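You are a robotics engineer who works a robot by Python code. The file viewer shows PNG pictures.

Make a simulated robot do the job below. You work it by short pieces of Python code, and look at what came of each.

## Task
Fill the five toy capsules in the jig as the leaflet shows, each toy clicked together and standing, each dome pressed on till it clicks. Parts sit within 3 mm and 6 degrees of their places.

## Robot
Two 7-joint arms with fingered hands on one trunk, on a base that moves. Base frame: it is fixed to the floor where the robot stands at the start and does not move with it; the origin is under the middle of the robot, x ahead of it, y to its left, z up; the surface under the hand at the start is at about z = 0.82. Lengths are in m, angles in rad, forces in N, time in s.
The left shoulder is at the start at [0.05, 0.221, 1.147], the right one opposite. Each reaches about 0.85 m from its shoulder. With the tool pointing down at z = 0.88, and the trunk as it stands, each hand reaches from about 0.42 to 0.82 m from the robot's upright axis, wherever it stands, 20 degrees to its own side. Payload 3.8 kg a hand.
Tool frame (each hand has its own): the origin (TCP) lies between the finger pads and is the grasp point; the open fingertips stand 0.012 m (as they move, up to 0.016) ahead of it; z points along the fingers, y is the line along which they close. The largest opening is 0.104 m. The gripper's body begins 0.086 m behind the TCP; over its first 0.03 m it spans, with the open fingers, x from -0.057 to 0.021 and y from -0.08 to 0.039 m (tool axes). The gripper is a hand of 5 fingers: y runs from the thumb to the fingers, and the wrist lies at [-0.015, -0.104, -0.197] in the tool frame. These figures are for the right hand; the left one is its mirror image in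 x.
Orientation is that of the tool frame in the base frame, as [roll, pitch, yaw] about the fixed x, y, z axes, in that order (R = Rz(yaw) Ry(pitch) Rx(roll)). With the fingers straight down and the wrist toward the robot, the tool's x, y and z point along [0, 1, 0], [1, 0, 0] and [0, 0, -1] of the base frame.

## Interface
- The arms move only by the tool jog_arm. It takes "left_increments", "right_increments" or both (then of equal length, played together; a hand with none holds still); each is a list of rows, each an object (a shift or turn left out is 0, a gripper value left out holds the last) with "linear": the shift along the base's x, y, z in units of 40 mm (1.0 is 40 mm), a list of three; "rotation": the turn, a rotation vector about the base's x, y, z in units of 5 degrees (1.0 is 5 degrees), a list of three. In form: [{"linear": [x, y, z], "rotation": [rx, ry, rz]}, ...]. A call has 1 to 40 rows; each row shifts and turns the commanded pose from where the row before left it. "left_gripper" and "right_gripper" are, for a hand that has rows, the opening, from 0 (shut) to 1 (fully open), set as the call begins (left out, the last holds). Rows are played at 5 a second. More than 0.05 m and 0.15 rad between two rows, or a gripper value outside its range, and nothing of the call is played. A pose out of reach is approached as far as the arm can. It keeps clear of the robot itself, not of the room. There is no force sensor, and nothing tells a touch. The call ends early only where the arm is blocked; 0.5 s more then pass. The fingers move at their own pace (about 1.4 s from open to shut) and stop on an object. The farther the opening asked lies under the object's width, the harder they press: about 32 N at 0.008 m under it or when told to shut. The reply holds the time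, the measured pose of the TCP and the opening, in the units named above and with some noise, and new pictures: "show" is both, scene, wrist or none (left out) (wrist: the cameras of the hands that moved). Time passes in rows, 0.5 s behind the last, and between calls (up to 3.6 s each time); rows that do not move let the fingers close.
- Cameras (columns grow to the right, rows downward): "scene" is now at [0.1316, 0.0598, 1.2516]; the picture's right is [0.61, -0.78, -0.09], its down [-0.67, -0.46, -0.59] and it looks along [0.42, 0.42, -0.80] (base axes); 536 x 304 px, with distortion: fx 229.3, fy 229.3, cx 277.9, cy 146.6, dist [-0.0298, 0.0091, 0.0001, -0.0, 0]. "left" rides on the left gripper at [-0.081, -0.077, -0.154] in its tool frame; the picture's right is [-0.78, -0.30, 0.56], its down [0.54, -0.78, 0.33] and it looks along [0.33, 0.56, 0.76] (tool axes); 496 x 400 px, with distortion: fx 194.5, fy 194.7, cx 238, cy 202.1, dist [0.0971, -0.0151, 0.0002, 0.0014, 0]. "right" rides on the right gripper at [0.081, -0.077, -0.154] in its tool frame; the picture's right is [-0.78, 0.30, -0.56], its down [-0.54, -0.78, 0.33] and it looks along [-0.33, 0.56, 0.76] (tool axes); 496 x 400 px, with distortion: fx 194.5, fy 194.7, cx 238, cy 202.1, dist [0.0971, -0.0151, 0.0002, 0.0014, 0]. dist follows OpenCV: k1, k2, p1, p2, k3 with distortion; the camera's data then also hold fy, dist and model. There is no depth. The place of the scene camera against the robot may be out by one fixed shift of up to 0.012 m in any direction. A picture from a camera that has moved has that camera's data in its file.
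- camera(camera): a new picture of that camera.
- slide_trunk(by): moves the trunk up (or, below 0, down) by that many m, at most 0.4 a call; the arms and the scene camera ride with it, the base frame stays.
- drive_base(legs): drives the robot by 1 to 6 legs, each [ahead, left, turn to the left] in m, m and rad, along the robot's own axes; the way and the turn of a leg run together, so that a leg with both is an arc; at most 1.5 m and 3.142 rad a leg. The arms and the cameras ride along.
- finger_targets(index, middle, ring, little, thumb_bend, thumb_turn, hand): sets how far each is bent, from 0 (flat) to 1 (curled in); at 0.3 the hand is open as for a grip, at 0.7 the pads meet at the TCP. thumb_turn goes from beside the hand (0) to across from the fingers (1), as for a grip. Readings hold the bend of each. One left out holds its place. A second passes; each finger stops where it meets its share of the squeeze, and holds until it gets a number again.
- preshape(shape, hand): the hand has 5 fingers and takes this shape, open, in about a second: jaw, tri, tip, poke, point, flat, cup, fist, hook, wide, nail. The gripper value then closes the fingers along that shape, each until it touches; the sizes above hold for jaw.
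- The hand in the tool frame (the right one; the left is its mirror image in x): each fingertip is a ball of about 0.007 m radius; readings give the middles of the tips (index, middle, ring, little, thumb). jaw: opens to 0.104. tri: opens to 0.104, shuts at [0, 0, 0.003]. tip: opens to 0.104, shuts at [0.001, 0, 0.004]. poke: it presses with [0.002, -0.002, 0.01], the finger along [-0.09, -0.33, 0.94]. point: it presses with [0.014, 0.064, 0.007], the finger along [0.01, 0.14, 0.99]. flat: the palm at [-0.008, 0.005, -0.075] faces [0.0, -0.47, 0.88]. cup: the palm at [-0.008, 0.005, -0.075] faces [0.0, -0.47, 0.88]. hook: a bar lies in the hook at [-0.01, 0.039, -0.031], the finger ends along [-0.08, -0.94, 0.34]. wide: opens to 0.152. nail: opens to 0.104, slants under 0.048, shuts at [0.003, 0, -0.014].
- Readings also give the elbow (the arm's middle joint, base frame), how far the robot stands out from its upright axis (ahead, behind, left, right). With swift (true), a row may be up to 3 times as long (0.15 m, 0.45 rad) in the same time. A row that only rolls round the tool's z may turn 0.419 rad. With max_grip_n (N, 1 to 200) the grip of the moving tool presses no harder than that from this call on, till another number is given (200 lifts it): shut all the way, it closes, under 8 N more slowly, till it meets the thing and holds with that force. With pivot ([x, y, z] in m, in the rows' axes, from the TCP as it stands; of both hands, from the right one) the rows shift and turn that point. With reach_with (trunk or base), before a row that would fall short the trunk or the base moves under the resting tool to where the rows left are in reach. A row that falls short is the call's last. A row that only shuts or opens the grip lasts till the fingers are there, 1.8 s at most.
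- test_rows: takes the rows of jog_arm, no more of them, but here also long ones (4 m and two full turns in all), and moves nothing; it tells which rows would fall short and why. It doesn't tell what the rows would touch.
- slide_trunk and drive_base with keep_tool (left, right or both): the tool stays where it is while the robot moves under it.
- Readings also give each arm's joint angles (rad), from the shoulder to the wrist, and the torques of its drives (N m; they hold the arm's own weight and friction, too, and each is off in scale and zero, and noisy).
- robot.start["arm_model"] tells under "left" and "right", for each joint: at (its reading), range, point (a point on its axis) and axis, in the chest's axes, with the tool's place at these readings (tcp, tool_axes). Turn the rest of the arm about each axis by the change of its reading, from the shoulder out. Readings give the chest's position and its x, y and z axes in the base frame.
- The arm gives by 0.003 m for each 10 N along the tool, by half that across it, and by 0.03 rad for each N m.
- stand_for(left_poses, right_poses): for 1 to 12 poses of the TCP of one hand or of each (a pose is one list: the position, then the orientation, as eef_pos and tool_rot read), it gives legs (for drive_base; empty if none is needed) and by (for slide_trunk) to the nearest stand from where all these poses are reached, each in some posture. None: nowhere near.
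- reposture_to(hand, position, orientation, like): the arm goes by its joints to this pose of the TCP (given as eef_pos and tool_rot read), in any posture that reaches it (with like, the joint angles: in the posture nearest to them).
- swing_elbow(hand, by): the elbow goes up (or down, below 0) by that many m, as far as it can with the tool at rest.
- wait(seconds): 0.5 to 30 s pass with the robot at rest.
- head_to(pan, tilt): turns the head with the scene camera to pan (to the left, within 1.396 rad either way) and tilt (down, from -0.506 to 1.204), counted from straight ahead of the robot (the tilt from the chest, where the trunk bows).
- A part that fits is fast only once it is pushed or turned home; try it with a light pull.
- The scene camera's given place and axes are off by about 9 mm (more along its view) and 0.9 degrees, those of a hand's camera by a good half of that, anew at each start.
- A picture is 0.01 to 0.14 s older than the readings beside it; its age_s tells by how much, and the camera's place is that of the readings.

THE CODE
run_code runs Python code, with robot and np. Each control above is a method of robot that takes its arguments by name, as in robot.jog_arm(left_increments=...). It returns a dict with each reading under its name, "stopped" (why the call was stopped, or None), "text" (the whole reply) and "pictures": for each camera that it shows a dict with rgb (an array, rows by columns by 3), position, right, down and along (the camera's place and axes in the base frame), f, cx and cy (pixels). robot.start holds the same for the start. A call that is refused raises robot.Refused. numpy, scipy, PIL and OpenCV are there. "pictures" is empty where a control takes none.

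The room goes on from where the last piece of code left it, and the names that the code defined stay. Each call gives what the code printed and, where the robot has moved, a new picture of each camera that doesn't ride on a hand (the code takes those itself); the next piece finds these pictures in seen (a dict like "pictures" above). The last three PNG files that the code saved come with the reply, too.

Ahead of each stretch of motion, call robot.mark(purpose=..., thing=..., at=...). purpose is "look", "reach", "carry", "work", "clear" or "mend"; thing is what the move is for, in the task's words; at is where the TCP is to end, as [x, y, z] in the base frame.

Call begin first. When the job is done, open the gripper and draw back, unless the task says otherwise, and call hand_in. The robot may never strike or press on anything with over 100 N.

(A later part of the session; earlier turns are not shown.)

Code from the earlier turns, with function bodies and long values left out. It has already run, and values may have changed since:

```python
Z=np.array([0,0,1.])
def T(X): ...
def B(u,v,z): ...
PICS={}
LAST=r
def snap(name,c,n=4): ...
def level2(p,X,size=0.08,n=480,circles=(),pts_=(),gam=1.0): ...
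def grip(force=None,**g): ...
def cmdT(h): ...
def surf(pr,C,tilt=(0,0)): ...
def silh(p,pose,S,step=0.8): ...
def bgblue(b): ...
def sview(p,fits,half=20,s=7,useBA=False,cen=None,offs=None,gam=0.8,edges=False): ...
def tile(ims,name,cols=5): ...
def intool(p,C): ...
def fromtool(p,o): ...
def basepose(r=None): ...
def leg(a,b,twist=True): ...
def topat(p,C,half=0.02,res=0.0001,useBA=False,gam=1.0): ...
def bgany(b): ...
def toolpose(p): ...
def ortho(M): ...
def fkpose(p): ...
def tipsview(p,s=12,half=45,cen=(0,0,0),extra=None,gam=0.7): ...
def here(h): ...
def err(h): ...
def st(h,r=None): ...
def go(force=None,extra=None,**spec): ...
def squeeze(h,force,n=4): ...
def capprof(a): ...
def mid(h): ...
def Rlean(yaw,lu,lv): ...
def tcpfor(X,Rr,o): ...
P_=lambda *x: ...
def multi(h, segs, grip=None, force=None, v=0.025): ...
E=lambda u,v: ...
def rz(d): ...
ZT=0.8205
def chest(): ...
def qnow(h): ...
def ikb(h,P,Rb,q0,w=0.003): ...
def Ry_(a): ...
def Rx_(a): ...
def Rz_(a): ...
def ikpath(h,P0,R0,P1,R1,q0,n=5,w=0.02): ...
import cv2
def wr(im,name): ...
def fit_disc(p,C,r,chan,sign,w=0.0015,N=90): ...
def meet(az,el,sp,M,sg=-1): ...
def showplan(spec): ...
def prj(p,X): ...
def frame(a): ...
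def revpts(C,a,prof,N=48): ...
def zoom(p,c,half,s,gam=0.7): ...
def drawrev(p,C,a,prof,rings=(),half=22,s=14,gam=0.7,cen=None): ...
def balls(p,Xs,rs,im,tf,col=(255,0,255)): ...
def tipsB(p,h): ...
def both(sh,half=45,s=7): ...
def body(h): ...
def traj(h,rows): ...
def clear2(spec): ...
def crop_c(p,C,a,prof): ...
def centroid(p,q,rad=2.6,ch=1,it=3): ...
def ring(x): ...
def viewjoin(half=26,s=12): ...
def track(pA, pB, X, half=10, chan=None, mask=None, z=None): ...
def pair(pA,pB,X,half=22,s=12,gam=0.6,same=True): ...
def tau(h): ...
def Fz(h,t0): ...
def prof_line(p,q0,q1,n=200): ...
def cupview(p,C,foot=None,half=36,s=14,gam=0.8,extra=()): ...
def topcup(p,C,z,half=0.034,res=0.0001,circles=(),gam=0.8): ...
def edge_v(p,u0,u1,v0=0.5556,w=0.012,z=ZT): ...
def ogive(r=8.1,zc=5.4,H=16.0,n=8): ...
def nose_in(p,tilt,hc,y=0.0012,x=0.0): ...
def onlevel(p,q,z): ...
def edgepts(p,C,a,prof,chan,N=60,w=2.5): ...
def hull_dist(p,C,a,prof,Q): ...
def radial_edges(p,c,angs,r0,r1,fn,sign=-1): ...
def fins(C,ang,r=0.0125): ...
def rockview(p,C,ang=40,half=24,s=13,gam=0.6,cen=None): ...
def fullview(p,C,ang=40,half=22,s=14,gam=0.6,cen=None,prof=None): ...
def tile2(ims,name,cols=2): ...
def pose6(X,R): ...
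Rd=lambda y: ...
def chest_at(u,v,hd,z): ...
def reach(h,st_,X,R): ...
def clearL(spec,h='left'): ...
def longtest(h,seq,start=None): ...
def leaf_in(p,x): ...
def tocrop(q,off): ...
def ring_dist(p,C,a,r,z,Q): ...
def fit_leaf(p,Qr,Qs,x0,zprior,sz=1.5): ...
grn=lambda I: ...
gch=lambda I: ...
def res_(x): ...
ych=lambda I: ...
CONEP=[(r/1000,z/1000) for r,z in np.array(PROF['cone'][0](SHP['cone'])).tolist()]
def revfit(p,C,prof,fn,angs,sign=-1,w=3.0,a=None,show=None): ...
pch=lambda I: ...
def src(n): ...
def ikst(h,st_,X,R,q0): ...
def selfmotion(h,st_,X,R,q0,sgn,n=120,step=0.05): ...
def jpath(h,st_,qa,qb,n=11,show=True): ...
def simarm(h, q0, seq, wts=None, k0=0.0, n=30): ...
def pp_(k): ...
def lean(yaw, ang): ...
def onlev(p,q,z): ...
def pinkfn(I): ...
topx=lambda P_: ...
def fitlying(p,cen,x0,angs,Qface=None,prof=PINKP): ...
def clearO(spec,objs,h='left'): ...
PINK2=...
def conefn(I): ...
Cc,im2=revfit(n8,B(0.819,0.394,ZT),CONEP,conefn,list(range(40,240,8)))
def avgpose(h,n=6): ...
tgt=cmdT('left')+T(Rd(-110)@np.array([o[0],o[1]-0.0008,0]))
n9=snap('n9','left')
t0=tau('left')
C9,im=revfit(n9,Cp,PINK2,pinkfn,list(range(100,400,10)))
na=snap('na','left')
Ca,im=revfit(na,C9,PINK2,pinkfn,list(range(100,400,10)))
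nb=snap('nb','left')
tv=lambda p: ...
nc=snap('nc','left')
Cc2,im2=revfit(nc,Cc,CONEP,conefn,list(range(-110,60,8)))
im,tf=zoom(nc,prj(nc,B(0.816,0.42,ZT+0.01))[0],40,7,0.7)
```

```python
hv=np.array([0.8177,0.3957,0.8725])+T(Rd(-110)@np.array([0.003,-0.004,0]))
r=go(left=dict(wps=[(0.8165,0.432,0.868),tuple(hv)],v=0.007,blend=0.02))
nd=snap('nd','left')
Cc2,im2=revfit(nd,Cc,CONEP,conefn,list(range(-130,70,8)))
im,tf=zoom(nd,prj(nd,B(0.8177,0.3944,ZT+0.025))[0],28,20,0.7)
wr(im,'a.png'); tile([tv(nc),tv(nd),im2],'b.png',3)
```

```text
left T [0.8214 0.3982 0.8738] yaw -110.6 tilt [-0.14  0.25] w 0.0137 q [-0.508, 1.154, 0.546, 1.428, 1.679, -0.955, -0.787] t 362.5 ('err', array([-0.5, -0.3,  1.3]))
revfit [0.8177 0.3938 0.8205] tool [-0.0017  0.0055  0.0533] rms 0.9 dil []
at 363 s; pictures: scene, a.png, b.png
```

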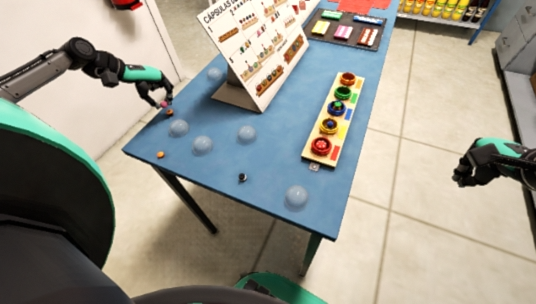

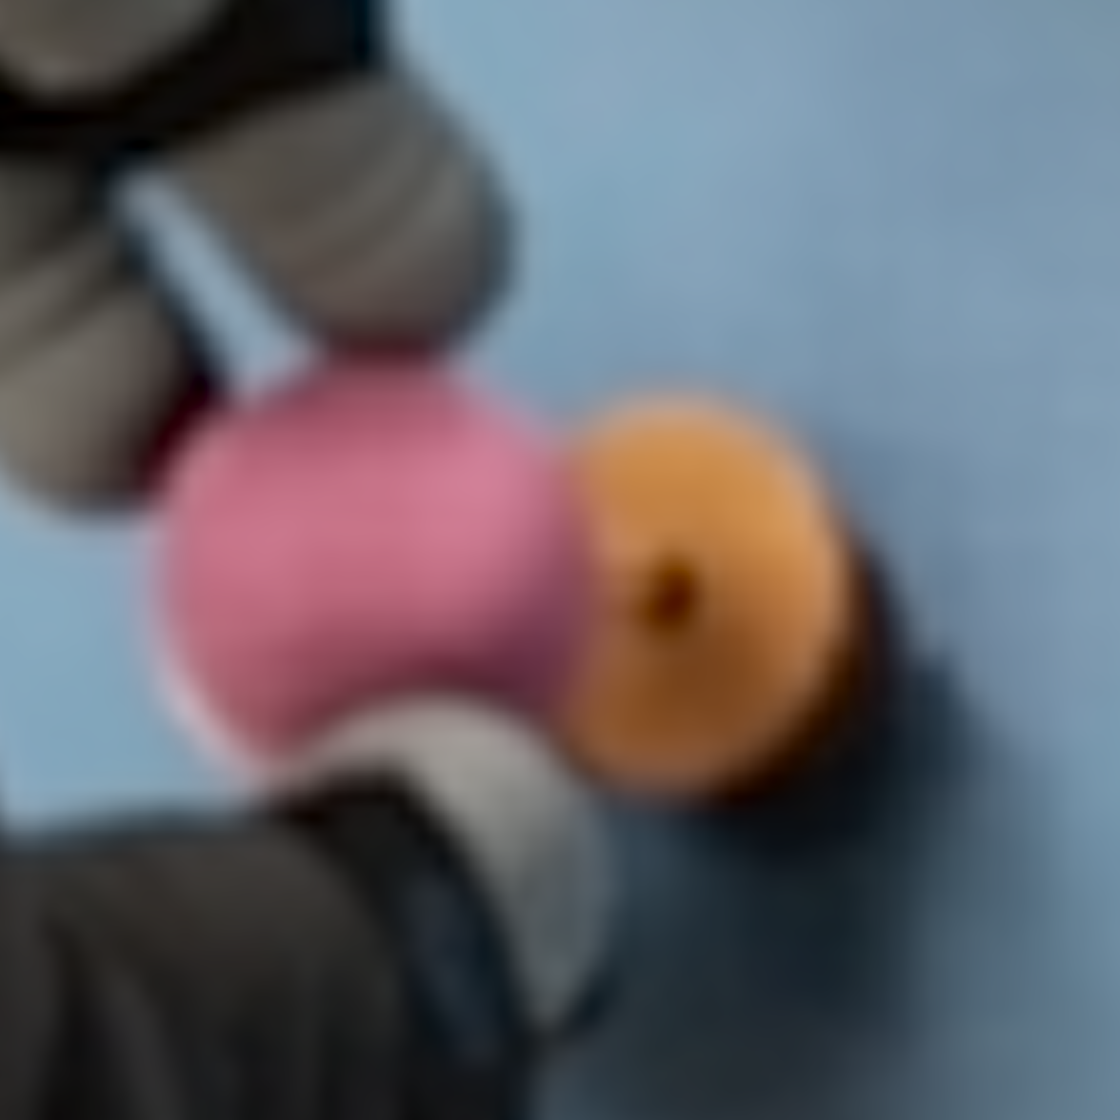

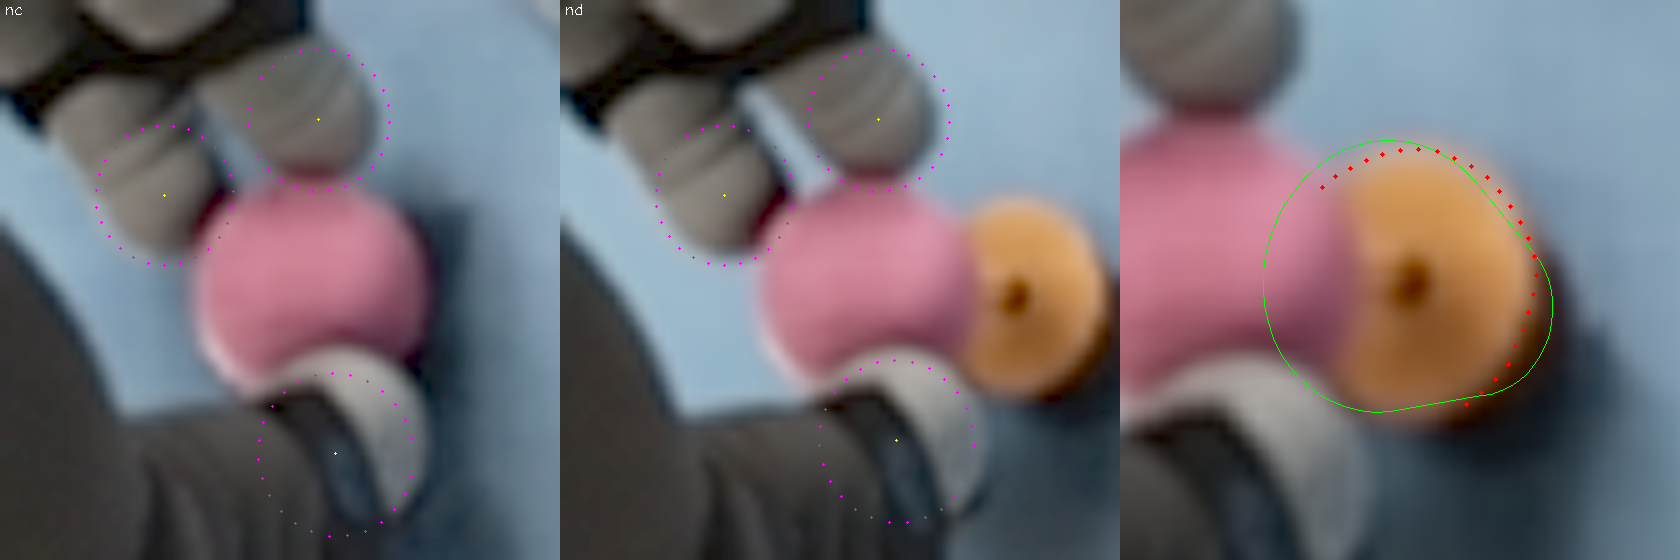

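```python
def br(I): return I[...,0]
Ct,im1=revfit(nd,B(0.8165,0.3955,ZT+0.0169),[(0.0105,0)],lambda I:I[...,0]-0.3*I[...,2],list(range(-120,125,8)))
Cb,im2=revfit(nb,Ca,PINK2,pinkfn,list(range(-60,35,8))+list(range(130,200,8))+[240,250])
ob=intool(nb,Cb)
res=[]
for dz in (0,0.0012):
    C_,im3=revfit(nd,fromtool(nd,ob+[0,0,dz]),PINK2,lambda I:I[...,0]-I[...,1],list(range(-60,35,8))+list(range(130,200,8))+[240,250]); res.append(C_)
    print(dz,'cone - pink',T(Ct-C_)*1000)
# peg base guess from the dark dot
c_=prj(nd,B(0.8177,0.3944,ZT+0.025))[0]; dot=c_+np.array([668,597])/20-28
print('dot on top level',onlev(nd,dot,ZT+0.0169),T(Ct))
tile([im1,im2,im3],'a.png',3)
```

```text
revfit [0.8164 0.396  0.8374] tool [-0.0038  0.0039  0.0365] rms 0.21 dil [-0.1]
revfit [0.8137 0.475  0.8205] tool [-0.0001  0.0003  0.0124] rms 0.23 dil [0.19]
revfit [0.8212 0.3963 0.8615] tool [0.0005 0.0018 0.0124] rms 1.04 dil [-0.82]
0 cone - pink [ -4.7721  -0.3378 -24.0632]
revfit [0.8213 0.3995 0.8603] tool [-0.0005 -0.0012  0.0136] rms 1.17 dil [0.88]
0.0012 cone - pink [ -4.9197  -3.5236 -22.8632]
dot on top level [0.8166 0.3964 0.8374] [0.8164 0.396  0.8374]
at 363 s; pictures: a.png
```

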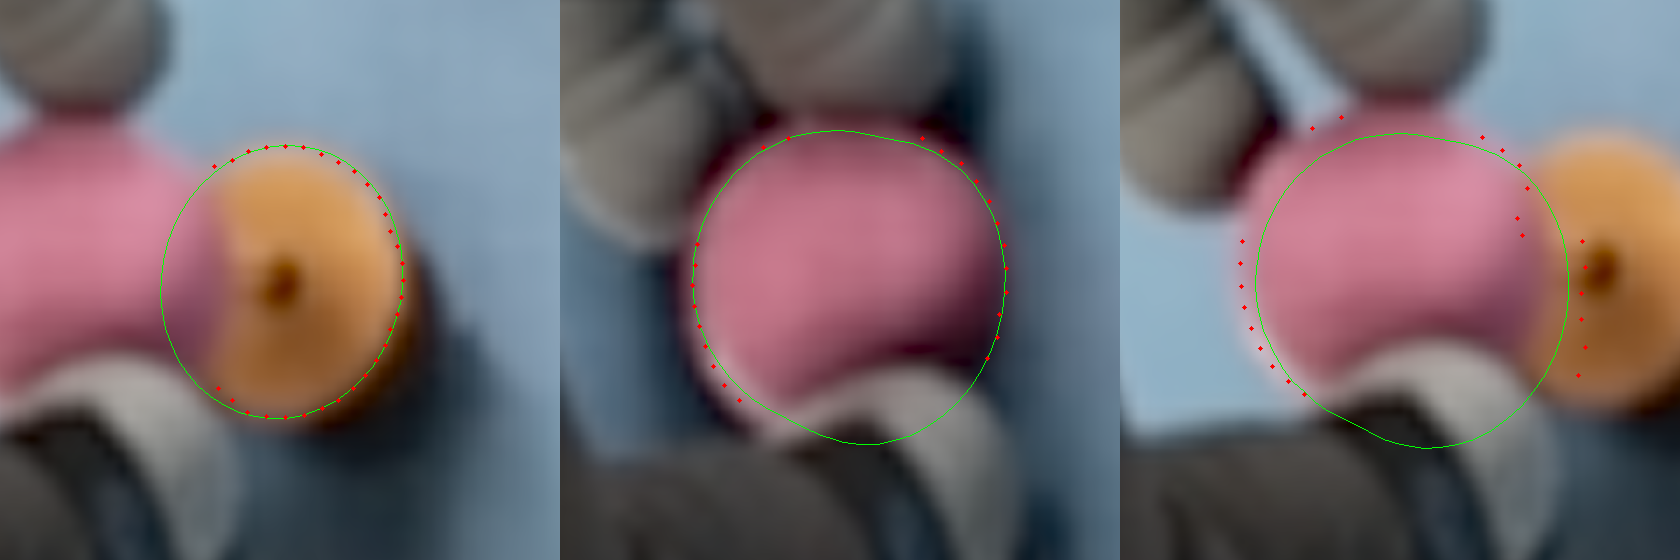

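```python
ims=[]
for dz in (0,0.0012):
    C_,im3=revfit(nc,fromtool(nc,ob+[0,0,dz]),PINK2,pinkfn,list(range(-60,35,8))+list(range(140,200,8))+[240,250]); ims.append(im3)
    oc=intool(nc,C_)
    print(dz,'cone - pink',T(Ct-fromtool(nd,oc))*1000)
ims.append(drawrev(nd,fromtool(nd,oc),Z,PINK2,rings=[PINK2[0]],half=20,s=14))
tile(ims,'a.png',3)
print(np.array(nc['r']['left_fingertips'])[[0,1,4]],np.array(nd['r']['left_fingertips'])[[0,1,4]])
```

```text
revfit [0.8154 0.4437 0.8347] tool [-0.0002 -0.0001  0.0124] rms 0.18 dil [0.24]
0 cone - pink [ -4.7623  -2.3623 -24.0634]
revfit [0.8157 0.443  0.8335] tool [0.0003 0.0005 0.0136] rms 0.18 dil [0.33]
0.0012 cone - pink [ -5.0983  -1.6586 -22.8626]
[[-0.0098  0.0137  0.0054]
 [ 0.0084  0.0151  0.0037]
 [ 0.     -0.0171  0.0032]] [[-0.0098  0.0137  0.0054]
 [ 0.0084  0.0151  0.0037]
 [-0.0003 -0.0159  0.0037]]
at 363 s; pictures: a.png
```

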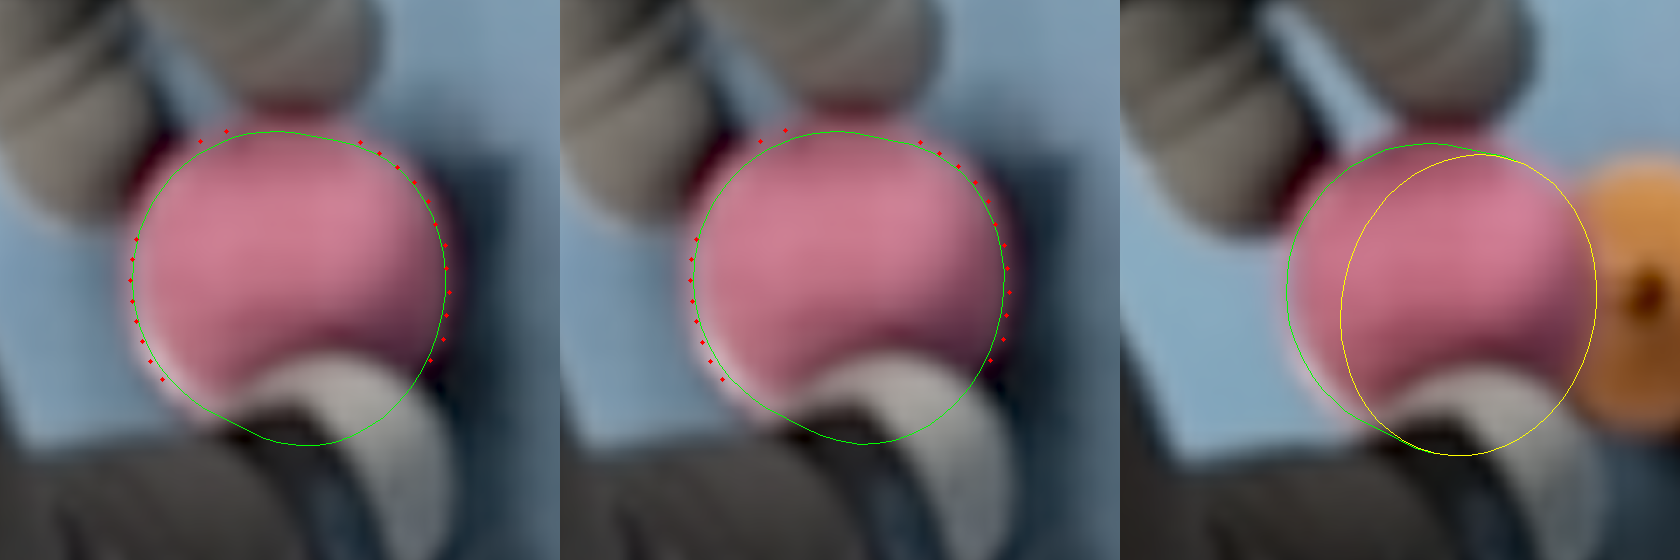

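```python
oc=np.array([0.0002,0.0003,0.0132])
d=T(Ct-fromtool(nd,oc)); print(d)
c_=cmdT('left'); w1=c_+[d[0],d[1],-0.008]; w2=c_+[d[0],d[1],d[2]+0.007]
r=go(left=dict(wps=[tuple(w1),tuple(w2)],v=0.005,blend=0.008))
ne=snap('ne','left')
Pk=fromtool(ne,oc); print(T(Pk),T(Ct-Pk)*1000)
im=drawrev(ne,Pk,Z,PINK2,rings=[PINK2[0]],half=22,s=24,gam=0.55); c=prj(ne,revpts(Pk,Z,PINK2)).mean(0); tf=zoom(ne,c,22,24)[1]
for q in tf(prj(ne,revpts(Ct,Z,[(0.0105,0)]))): cv2.circle(im,tuple(np.round(q).astype(int).tolist()),2,(0,255,255),-1)
for q in tf(prj(ne,revpts(Ct-Z*0.0169,Z,[(0.0069,0)]))): cv2.circle(im,tuple(np.round(q).astype(int).tolist()),1,(0,255,255),-1)
wr(im,'a.png')
print(track(nd,ne,B(0.753,0.43,ZT+0.002),half=30))
```

```text
[-0.005  -0.0019 -0.0232]
left T [0.8166 0.3963 0.8573] yaw -110.6 tilt [-0.01  0.2 ] w 0.0137 q [-0.475, 1.147, 0.48, 1.415, 1.679, -0.918, -0.796] t 363.9 ('err', array([-0.2, -0.2,  1.1]))
[0.8167 0.396  0.8441] [-0.3393 -0.0181 -6.7331]
(array([1.19, 0.22]), np.float64(0.01))
at 364 s; pictures: scene, a.png
```

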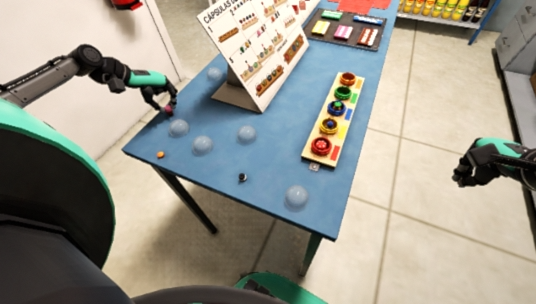

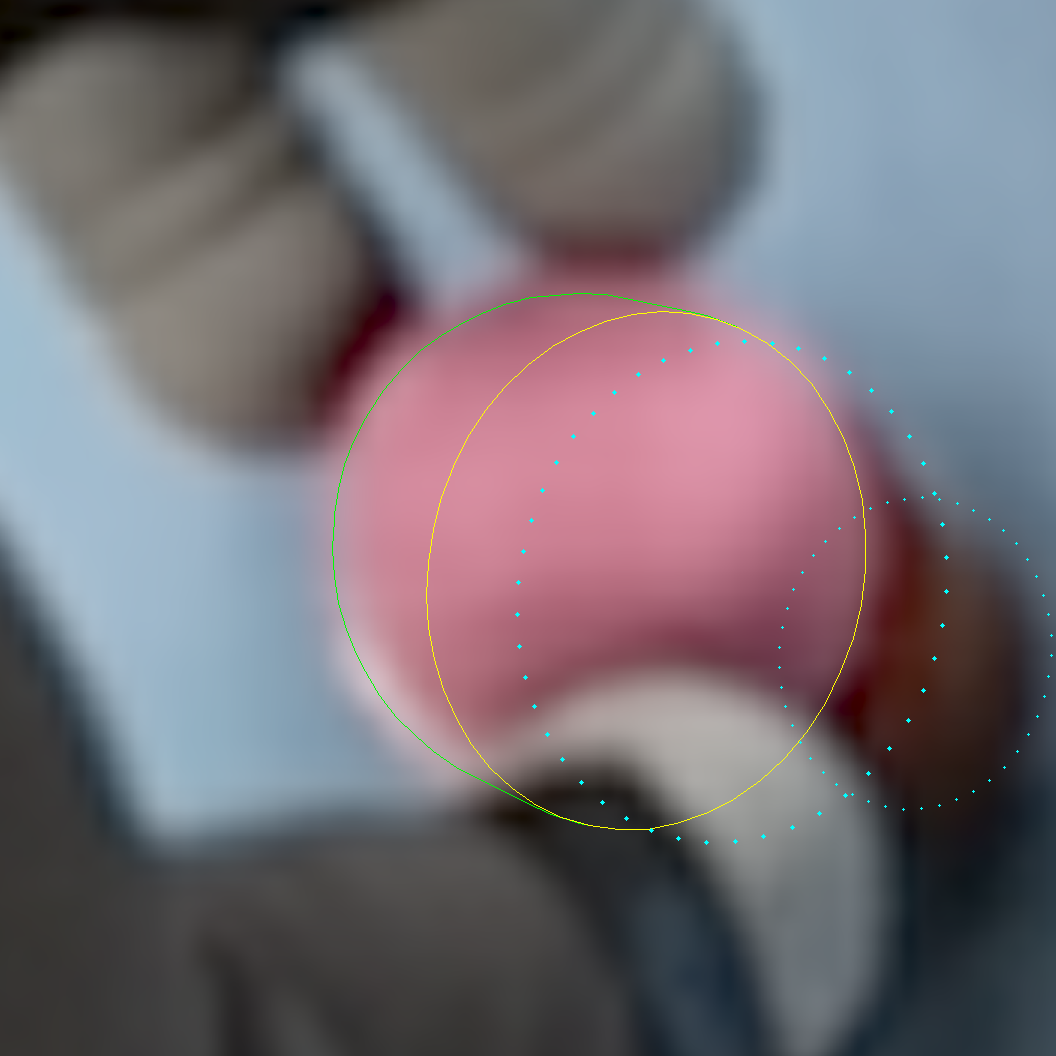

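```python
for nm,X,hf in [('d3',B(0.753,0.43,ZT+0.004),30),('otop',B(0.742,0.529,ZT+0.008),14),('d2',B(0.652,0.462,ZT+0.004),30),('foot',B(0.744,0.283,ZT+0.001),15)]:
    print(nm,track(nd,ne,X,half=hf))
ne2=snap('ne2','left',8); print(T(toolpose(ne2)[0]),T(toolpose(ne)[0]))
ims=[]
for p_ in (nd,ne):
    im=level2(p_,Ct,size=0.05,n=900,gam=0.5,circles=[(Ct,0.0105),(Ct-Z*0.0169,0.0069),(Ct-Z*0.003,0.009,(0,255,0))]); ims.append(im)
tile2(ims,'a.png',2)
```

```text
d3 (array([1.14, 0.25]), np.float64(0.01))
otop (array([-0.45, -2.46]), np.float64(0.21))
d2 (array([1.96, 0.44]), np.float64(0.01))
foot (array([1.12, 1.17]), np.float64(0.02))
[0.8166 0.3963 0.8573] [0.8166 0.3963 0.8573]
at 364 s; pictures: a.png
```

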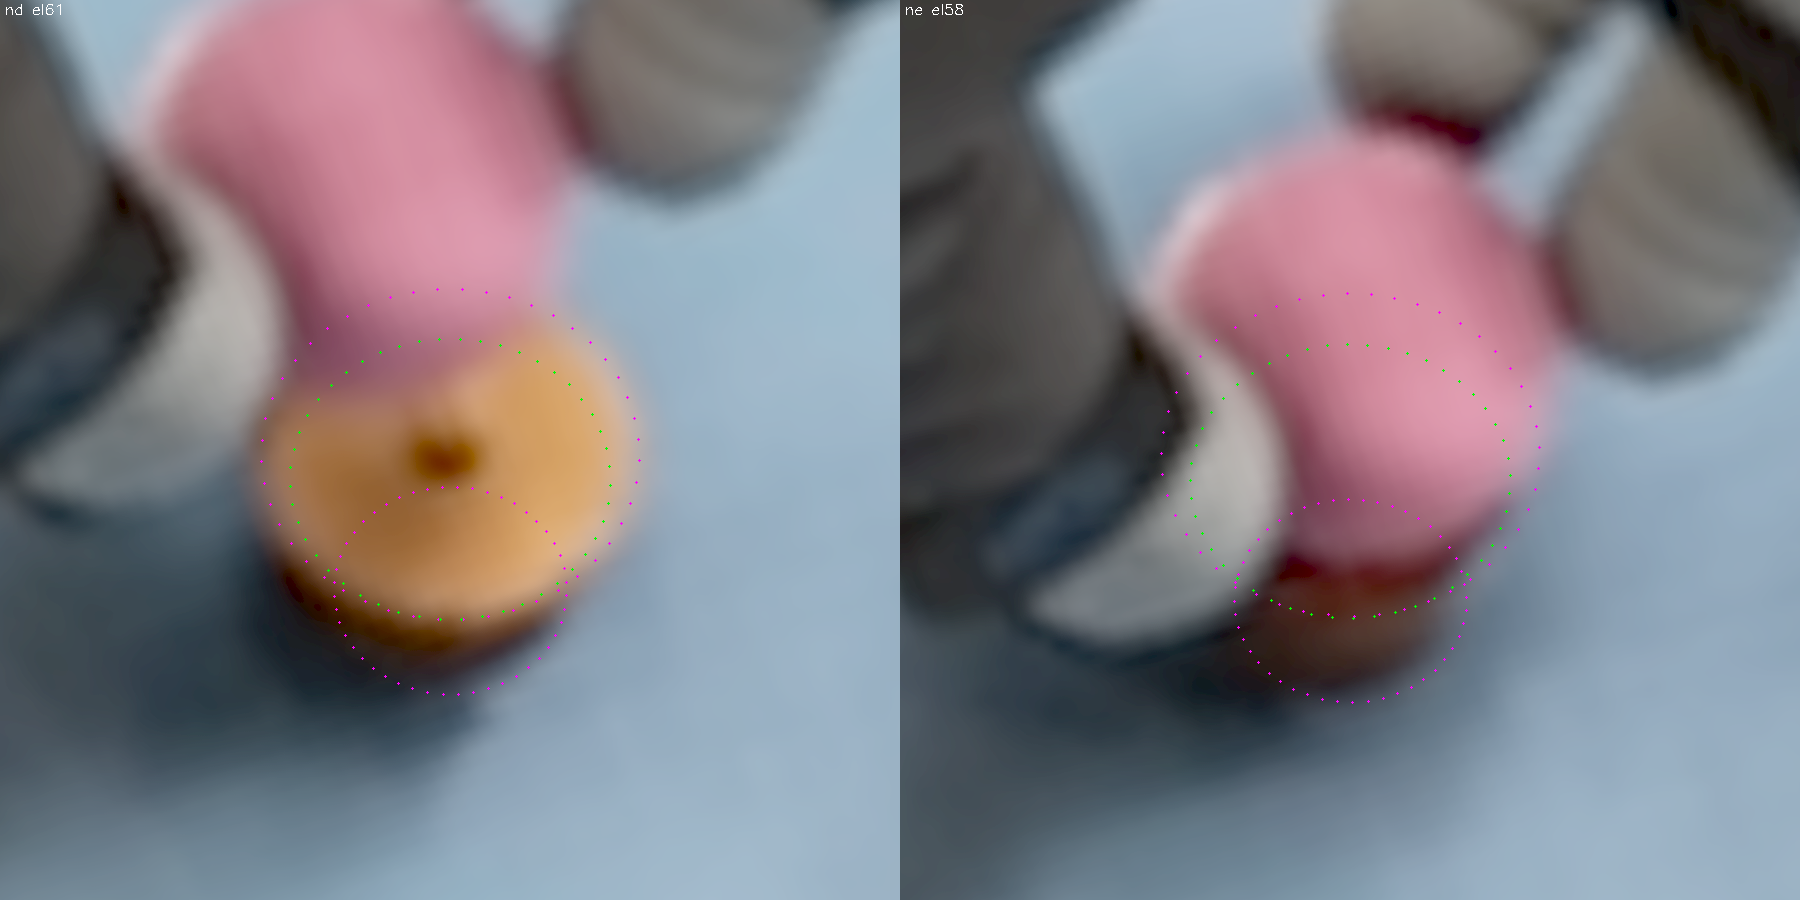

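```python
robot.mark(purpose='work',thing='pink scoop on the cone',at=list(B(0.8177,0.396,0.851)))
c_=cmdT('left'); t0=tau('left')
r=go(left=dict(wps=[tuple(c_+[0.001,0,-0.0005]),tuple(c_+[0.001,0,-0.0058])],v=0.0013,blend=0.001))
nf=snap('nf','left'); print(Fz('left',t0),LAST['left_fingertips'])
print('d3',track(ne,nf,B(0.753,0.43,ZT+0.004),half=30))
ims=[level2(p_,Ct,size=0.05,n=900,gam=0.5,circles=[(Ct,0.0105),(Ct-Z*0.0169,0.0069)]) for p_ in (ne,nf)]
tile2(ims,'a.png',2)
tile([tv(nd),tv(ne),tv(nf)],'b.png',3)
```

```text
left T [0.8175 0.3965 0.8515] yaw -110.7 tilt [-0.01  0.22] w 0.0137 q [-0.457, 1.145, 0.456, 1.401, 1.682, -0.908, -0.808] t 365.4 ('err', array([-0.3, -0. ,  1.1]))
0.1 [[-0.0098, 0.0137, 0.0054], [0.0084, 0.0151, 0.0037], [0.0253, -0.0075, -0.0573], [0.0363, -0.008, -0.0629], [-0.0003, -0.0159, 0.0037]]
d3 (array([-0.41,  0.37]), np.float64(0.01))
at 365 s; pictures: scene, a.png, b.png
```

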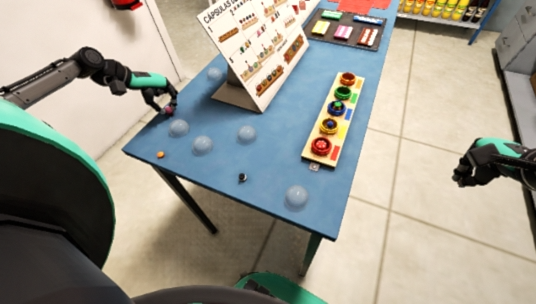

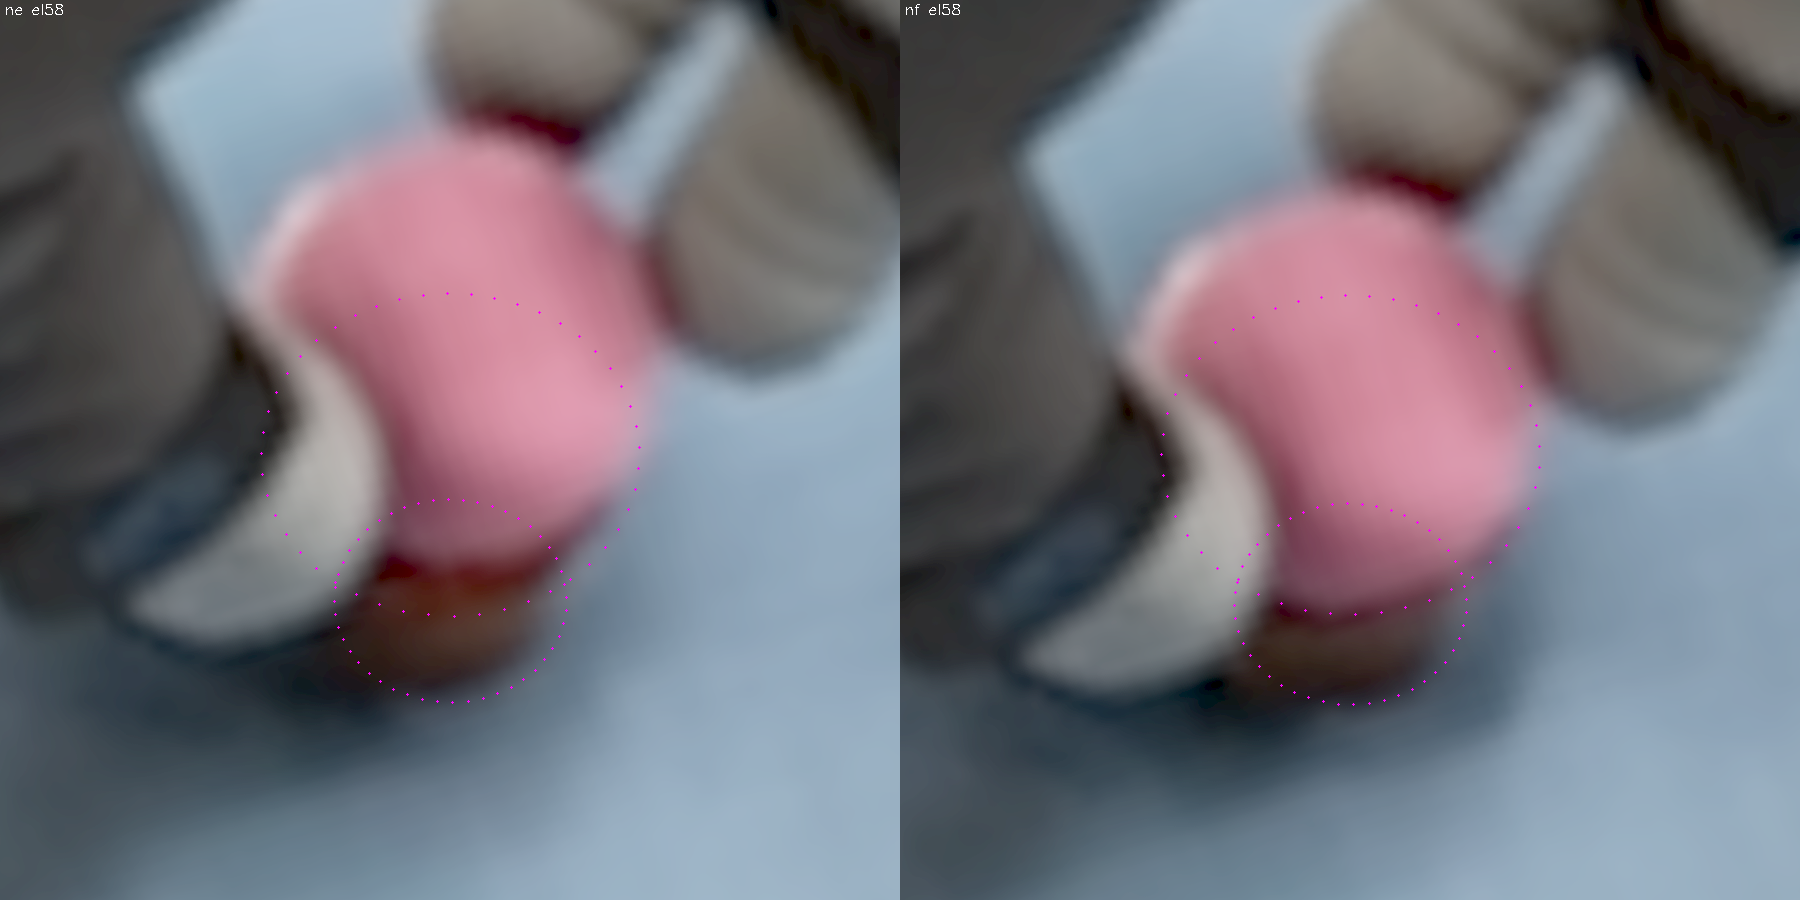

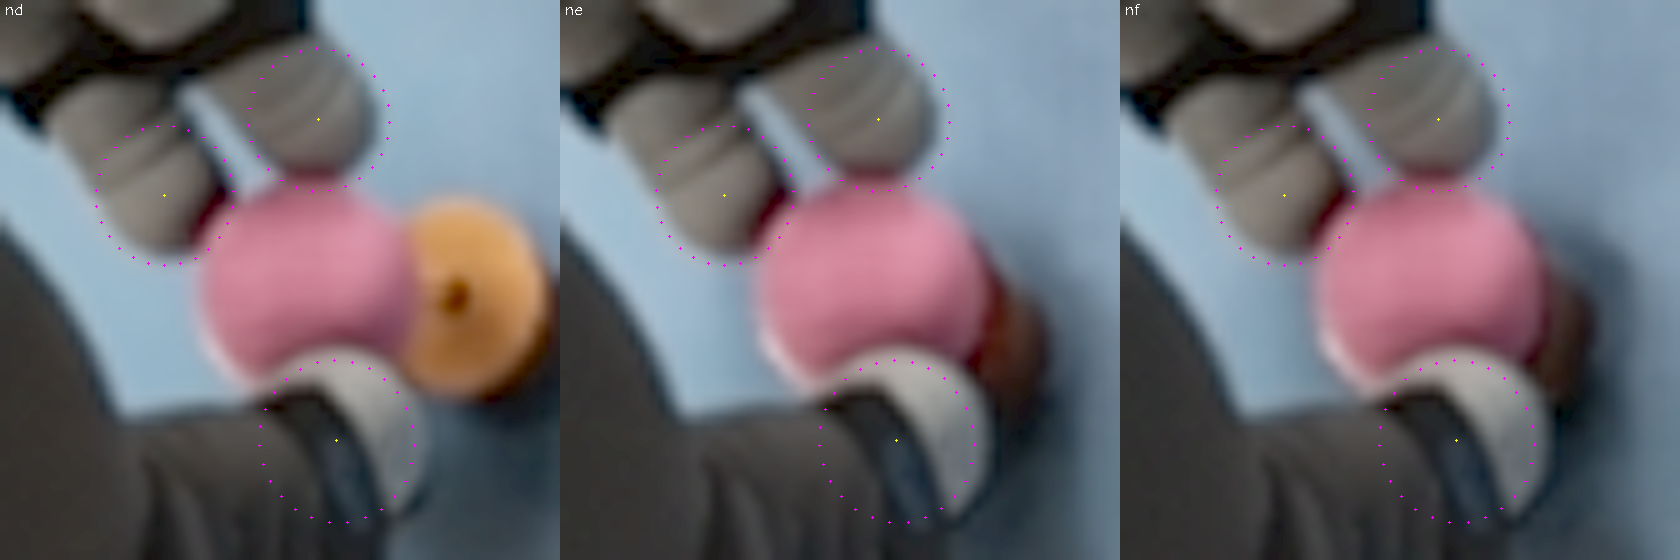

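```python
c_=cmdT('left')
r=go(left=dict(wps=[tuple(c_+[0,0,-0.0016])],v=0.001))
ng=snap('ng','left'); print(Fz('left',t0),LAST['left_fingertips'])
for p_ in (ne,nf,ng):
    C_,im3=revfit(p_,fromtool(p_,oc),PINK2,pinkfn,list(range(-60,-20,8))+list(range(140,200,6))+[240,245,250])
tile([tv(ne),tv(nf),tv(ng)],'b.png',3)
```

```text
left T [0.8177 0.3958 0.8511] yaw -110.7 tilt [-0.02  0.18] w 0.0137 q [-0.454, 1.145, 0.45, 1.398, 1.684, -0.906, -0.81] t 366.1 ('err', array([-0.1, -0.7,  2.2]))
0.9 [[-0.0098, 0.0137, 0.0054], [0.0084, 0.0151, 0.0037], [0.0253, -0.0075, -0.0573], [0.0363, -0.008, -0.0629], [-0.0003, -0.0159, 0.0037]]
revfit [0.8165 0.3958 0.8441] tool [0.     0.0005 0.0132] rms 0.15 dil [0.16]
revfit [0.8174 0.3962 0.8383] tool [0.     0.0004 0.0132] rms 0.15 dil [0.26]
revfit [0.8175 0.3953 0.8379] tool [-0.      0.0006  0.0132] rms 0.16 dil [0.26]
at 366 s; pictures: scene, b.png
```

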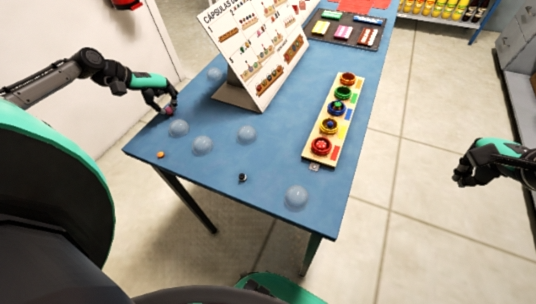

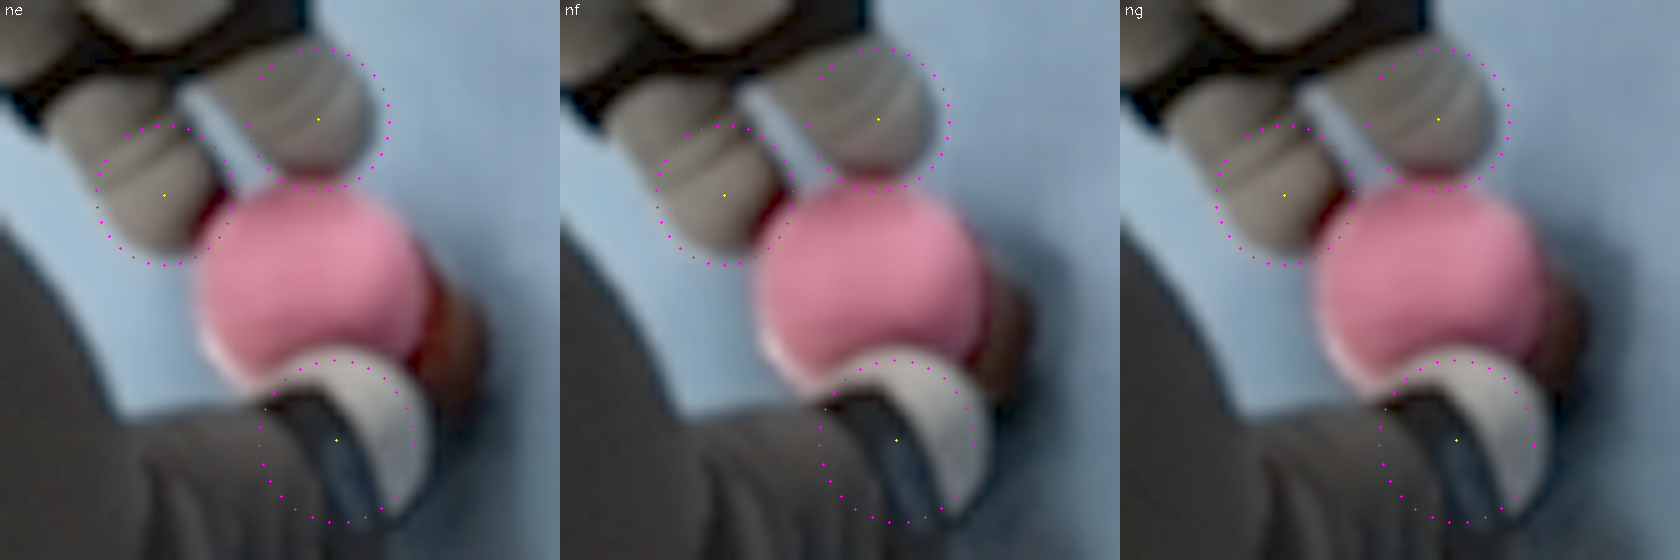

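```python
r=grip(left=0.26)
c_=cmdT('left')
r=go(left=dict(wps=[(c_[0],c_[1]+0.0005,0.8665)],v=0.008))
nh=snap('nh','left')
Ph,im=revfit(nh,B(0.8175,0.3955,0.838),PINK2,pinkfn,list(range(-150,-10,8))+list(range(130,210,8)))
tile([im,level2(nh,Ph,size=0.05,n=560,gam=0.5,circles=[(Ph-Z*0.0175,0.0069)])],'a.png',2)
```

```text
left T [0.8184 0.3951 0.8495] yaw -110.6 tilt [-0.12  0.15] w 0.0258 q [-0.452, 1.145, 0.449, 1.396, 1.682, -0.906, -0.812] t 367.4 ('err', array([ 0.6, -1.4,  0.7]))
   tips [[-0.0086, 0.0212, 0.0041], [0.0085, 0.0188, 0.0046], [0.0004, -0.0216, 0.0029]]
left T [0.8177 0.3975 0.8687] yaw -110.6 tilt [-0.04  0.21] w 0.0261 q [-0.492, 1.145, 0.524, 1.433, 1.667, -0.942, -0.78] t 368.6 ('err', array([-0.1,  0.4,  2.2]))
revfit [0.818  0.3955 0.838 ] tool [0.001  0.0018 0.0307] rms 0.22 dil [0.48]
at 369 s; pictures: scene, a.png
```

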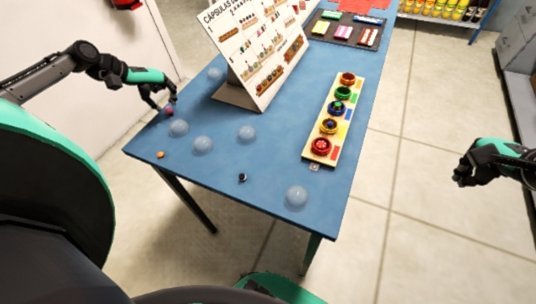

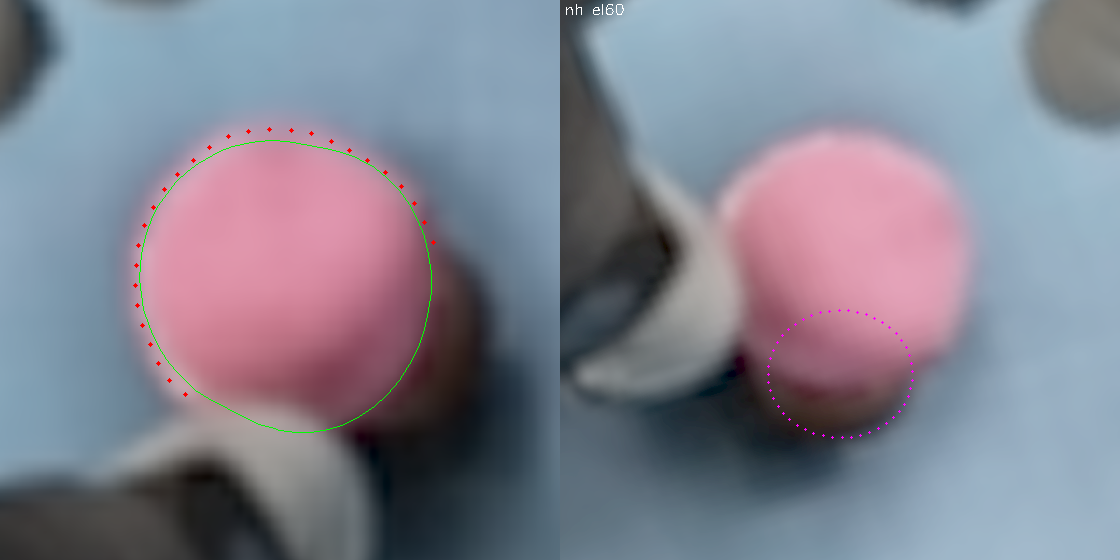

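```python
c_=cmdT('left'); dxy=T(Rd(-110)@np.array([0.0008,0.0004,0]))
r=grip(force=25,left=0.03); t0=tau('left')
r=go(left=dict(wps=[tuple(c_+dxy+[0,0,-0.001]),tuple(c_+dxy+[0,0,-0.0085])],v=0.0025,blend=0.001))
ni=snap('ni','left'); print(Fz('left',t0),LAST['left_fingertips'])
im=tipsview(ni,s=16,half=28,cen=(0,0,0.012),gam=0.55,extra=[revpts(Ph,Z,[(0.0106,0)]),revpts(Ph-Z*0.0175,Z,[(0.0069,0)])]); wr(im,'a.png')
```

```text
left T [0.8177 0.3975 0.8686] yaw -110.6 tilt [-0.04  0.23] w 0.0042 q [-0.492, 1.147, 0.522, 1.431, 1.667, -0.942, -0.78] t 370.0 ('err', array([-0.1,  0.4,  2.1]))
   tips [[-0.009, 0.0089, 0.0036], [0.0081, 0.0088, 0.004], [-0.0005, -0.0091, 0.003]]
left T [0.8175 0.3945 0.8588] yaw -110.7 tilt [-0.07  0.13] w 0.0045 q [-0.466, 1.145, 0.483, 1.412, 1.674, -0.927, -0.796] t 371.4 ('err', array([-1. , -1.9,  0.8]))
1.3 [[-0.009, 0.0089, 0.0036], [0.0081, 0.0088, 0.004], [0.0254, -0.0078, -0.0546], [0.036, -0.0075, -0.062], [0.0001, -0.0101, 0.0033]]
at 372 s; pictures: scene, a.png
```

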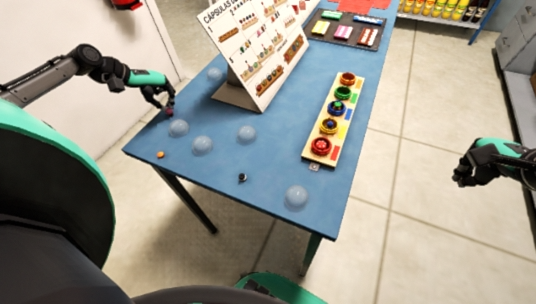

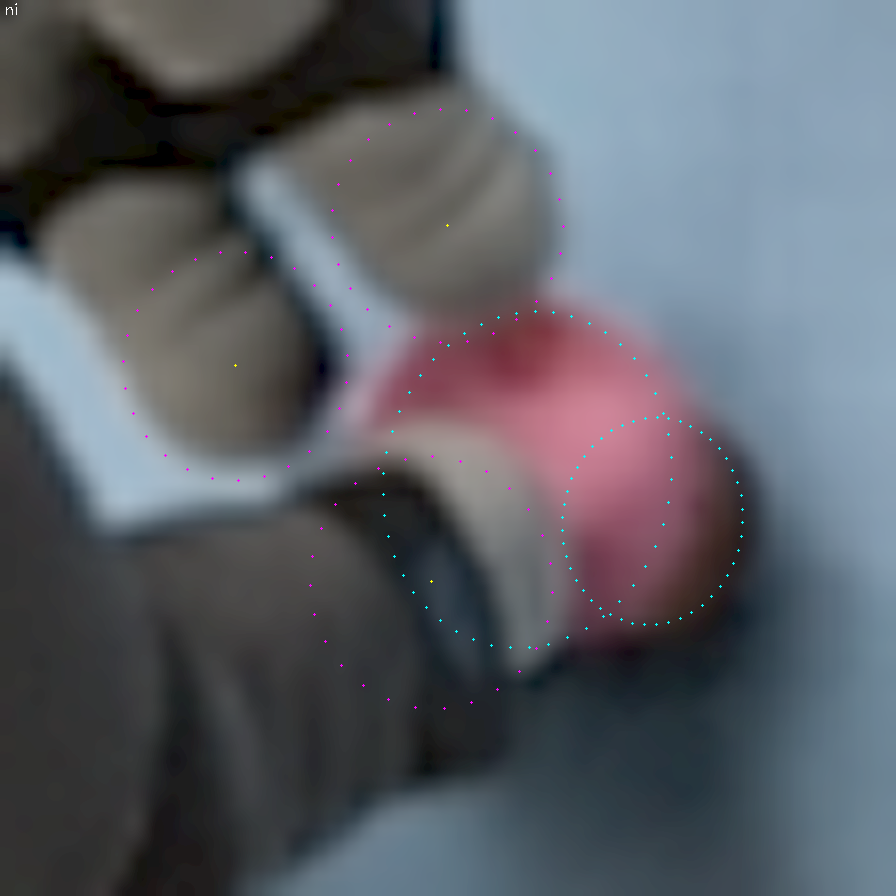

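```python
print('d3',track(nh,ni,B(0.753,0.43,ZT+0.004),half=30),'foot',track(nh,ni,B(0.744,0.283,ZT+0.001),half=15),'d2',track(nh,ni,B(0.652,0.462,ZT+0.004),half=30))
ims=[]
for z in (0.838,0.836):
    Pi,im=revfit(ni,B(0.8175,0.3955,z),PINK2,pinkfn,list(range(-75,40,8))+[185,195,205]); ims.append(im)
ims+= [level2(p_,Ph,size=0.05,n=560,gam=0.45,circles=[(Ph-Z*0.0175,0.0069),(Ph,0.0106)]) for p_ in (nh,ni)]
tile(ims,'a.png',2)
```

```text
d3 (array([-0.1 , -0.68]), np.float64(0.01)) foot (array([0.02, 0.71]), np.float64(0.01)) d2 (array([ 0.79, -0.54]), np.float64(0.01))
revfit [0.8167 0.3968 0.838 ] tool [-0.0016 -0.0007  0.0211] rms 0.17 dil [-0.03]
revfit [0.8173 0.3958 0.836 ] tool [-0.0007  0.0001  0.023 ] rms 0.17 dil [0.1]
at 372 s; pictures: a.png
```

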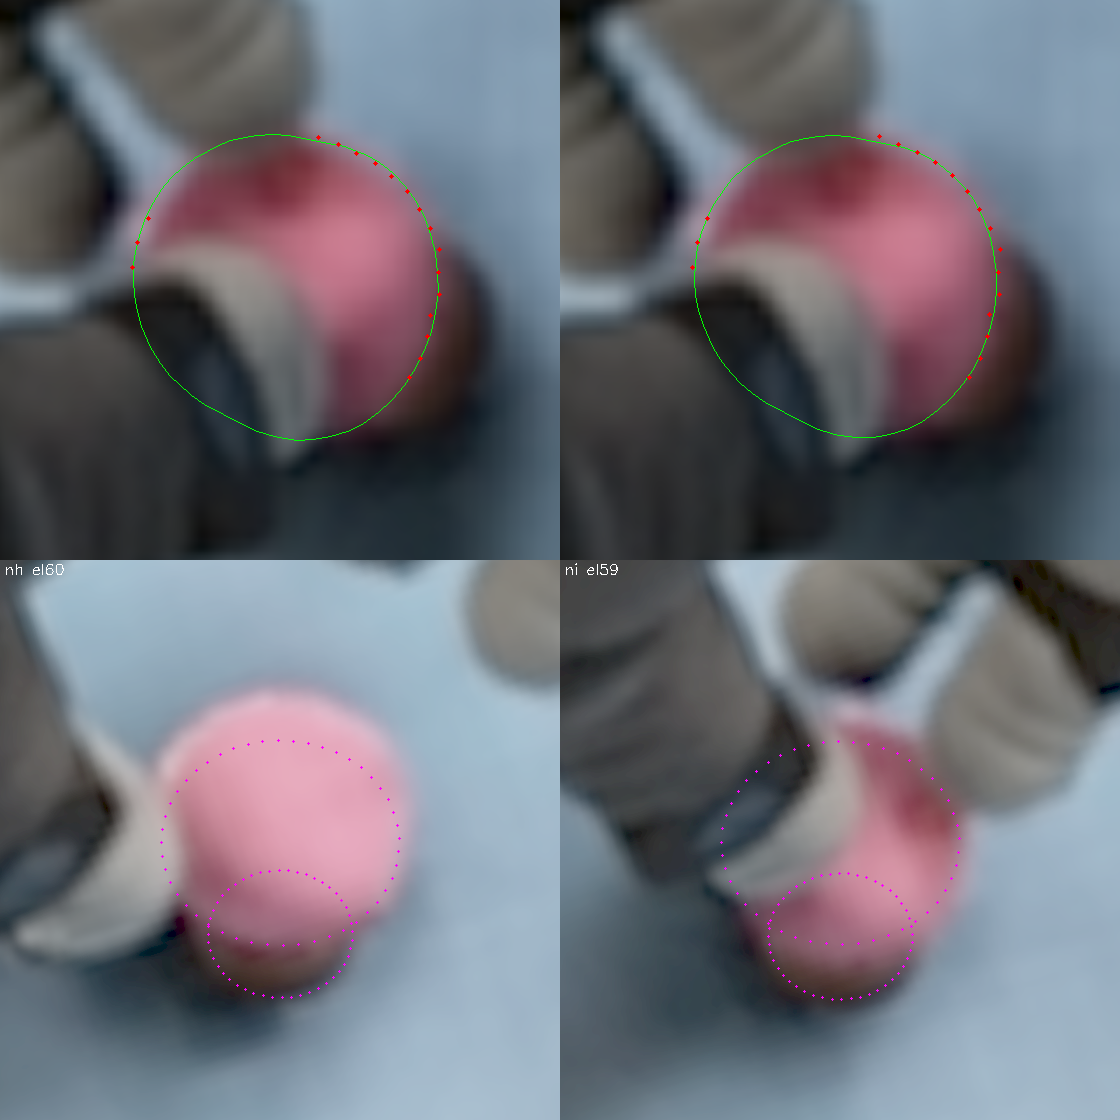

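```python
c_=cmdT('left'); dxy=T(Rd(-110)@np.array([-0.0009,-0.0017,0]))
r=multi('left',[([tuple(c_+dxy*0.7+[0,0,0.0008])],None,1),([tuple(c_+dxy+[0,0,0.0003])],None,1),([tuple(c_+dxy+[0,0,-0.003])],None,3)])
nj=snap('nj','left'); print(Fz('left',t0),LAST['left_fingertips'])
Pi,im=revfit(nj,B(0.8175,0.3955,0.838),PINK2,pinkfn,list(range(-75,40,8))+[185,195,205])
tile([im,level2(nj,Ph,size=0.05,n=560,gam=0.45,circles=[(Ph-Z*0.0175,0.0069),(Ph,0.0106)])],'a.png',2)
```

```text
left T [0.8174 0.3983 0.8576] yaw -110.7 tilt [-0.07  0.21] w 0.0046 q [-0.475, 1.145, 0.476, 1.41, 1.681, -0.913, -0.803] t 373.1 ('err', array([-0.8, -0. ,  2.6]))
2.2 [[-0.009, 0.0089, 0.0036], [0.0089, 0.0081, 0.0034], [0.0254, -0.0078, -0.0546], [0.036, -0.0075, -0.062], [0.0001, -0.0101, 0.0033]]
revfit [0.8153 0.3998 0.838 ] tool [-0.0025 -0.0006  0.0196] rms 0.23 dil [-0.21]
at 373 s; pictures: scene, a.png
```

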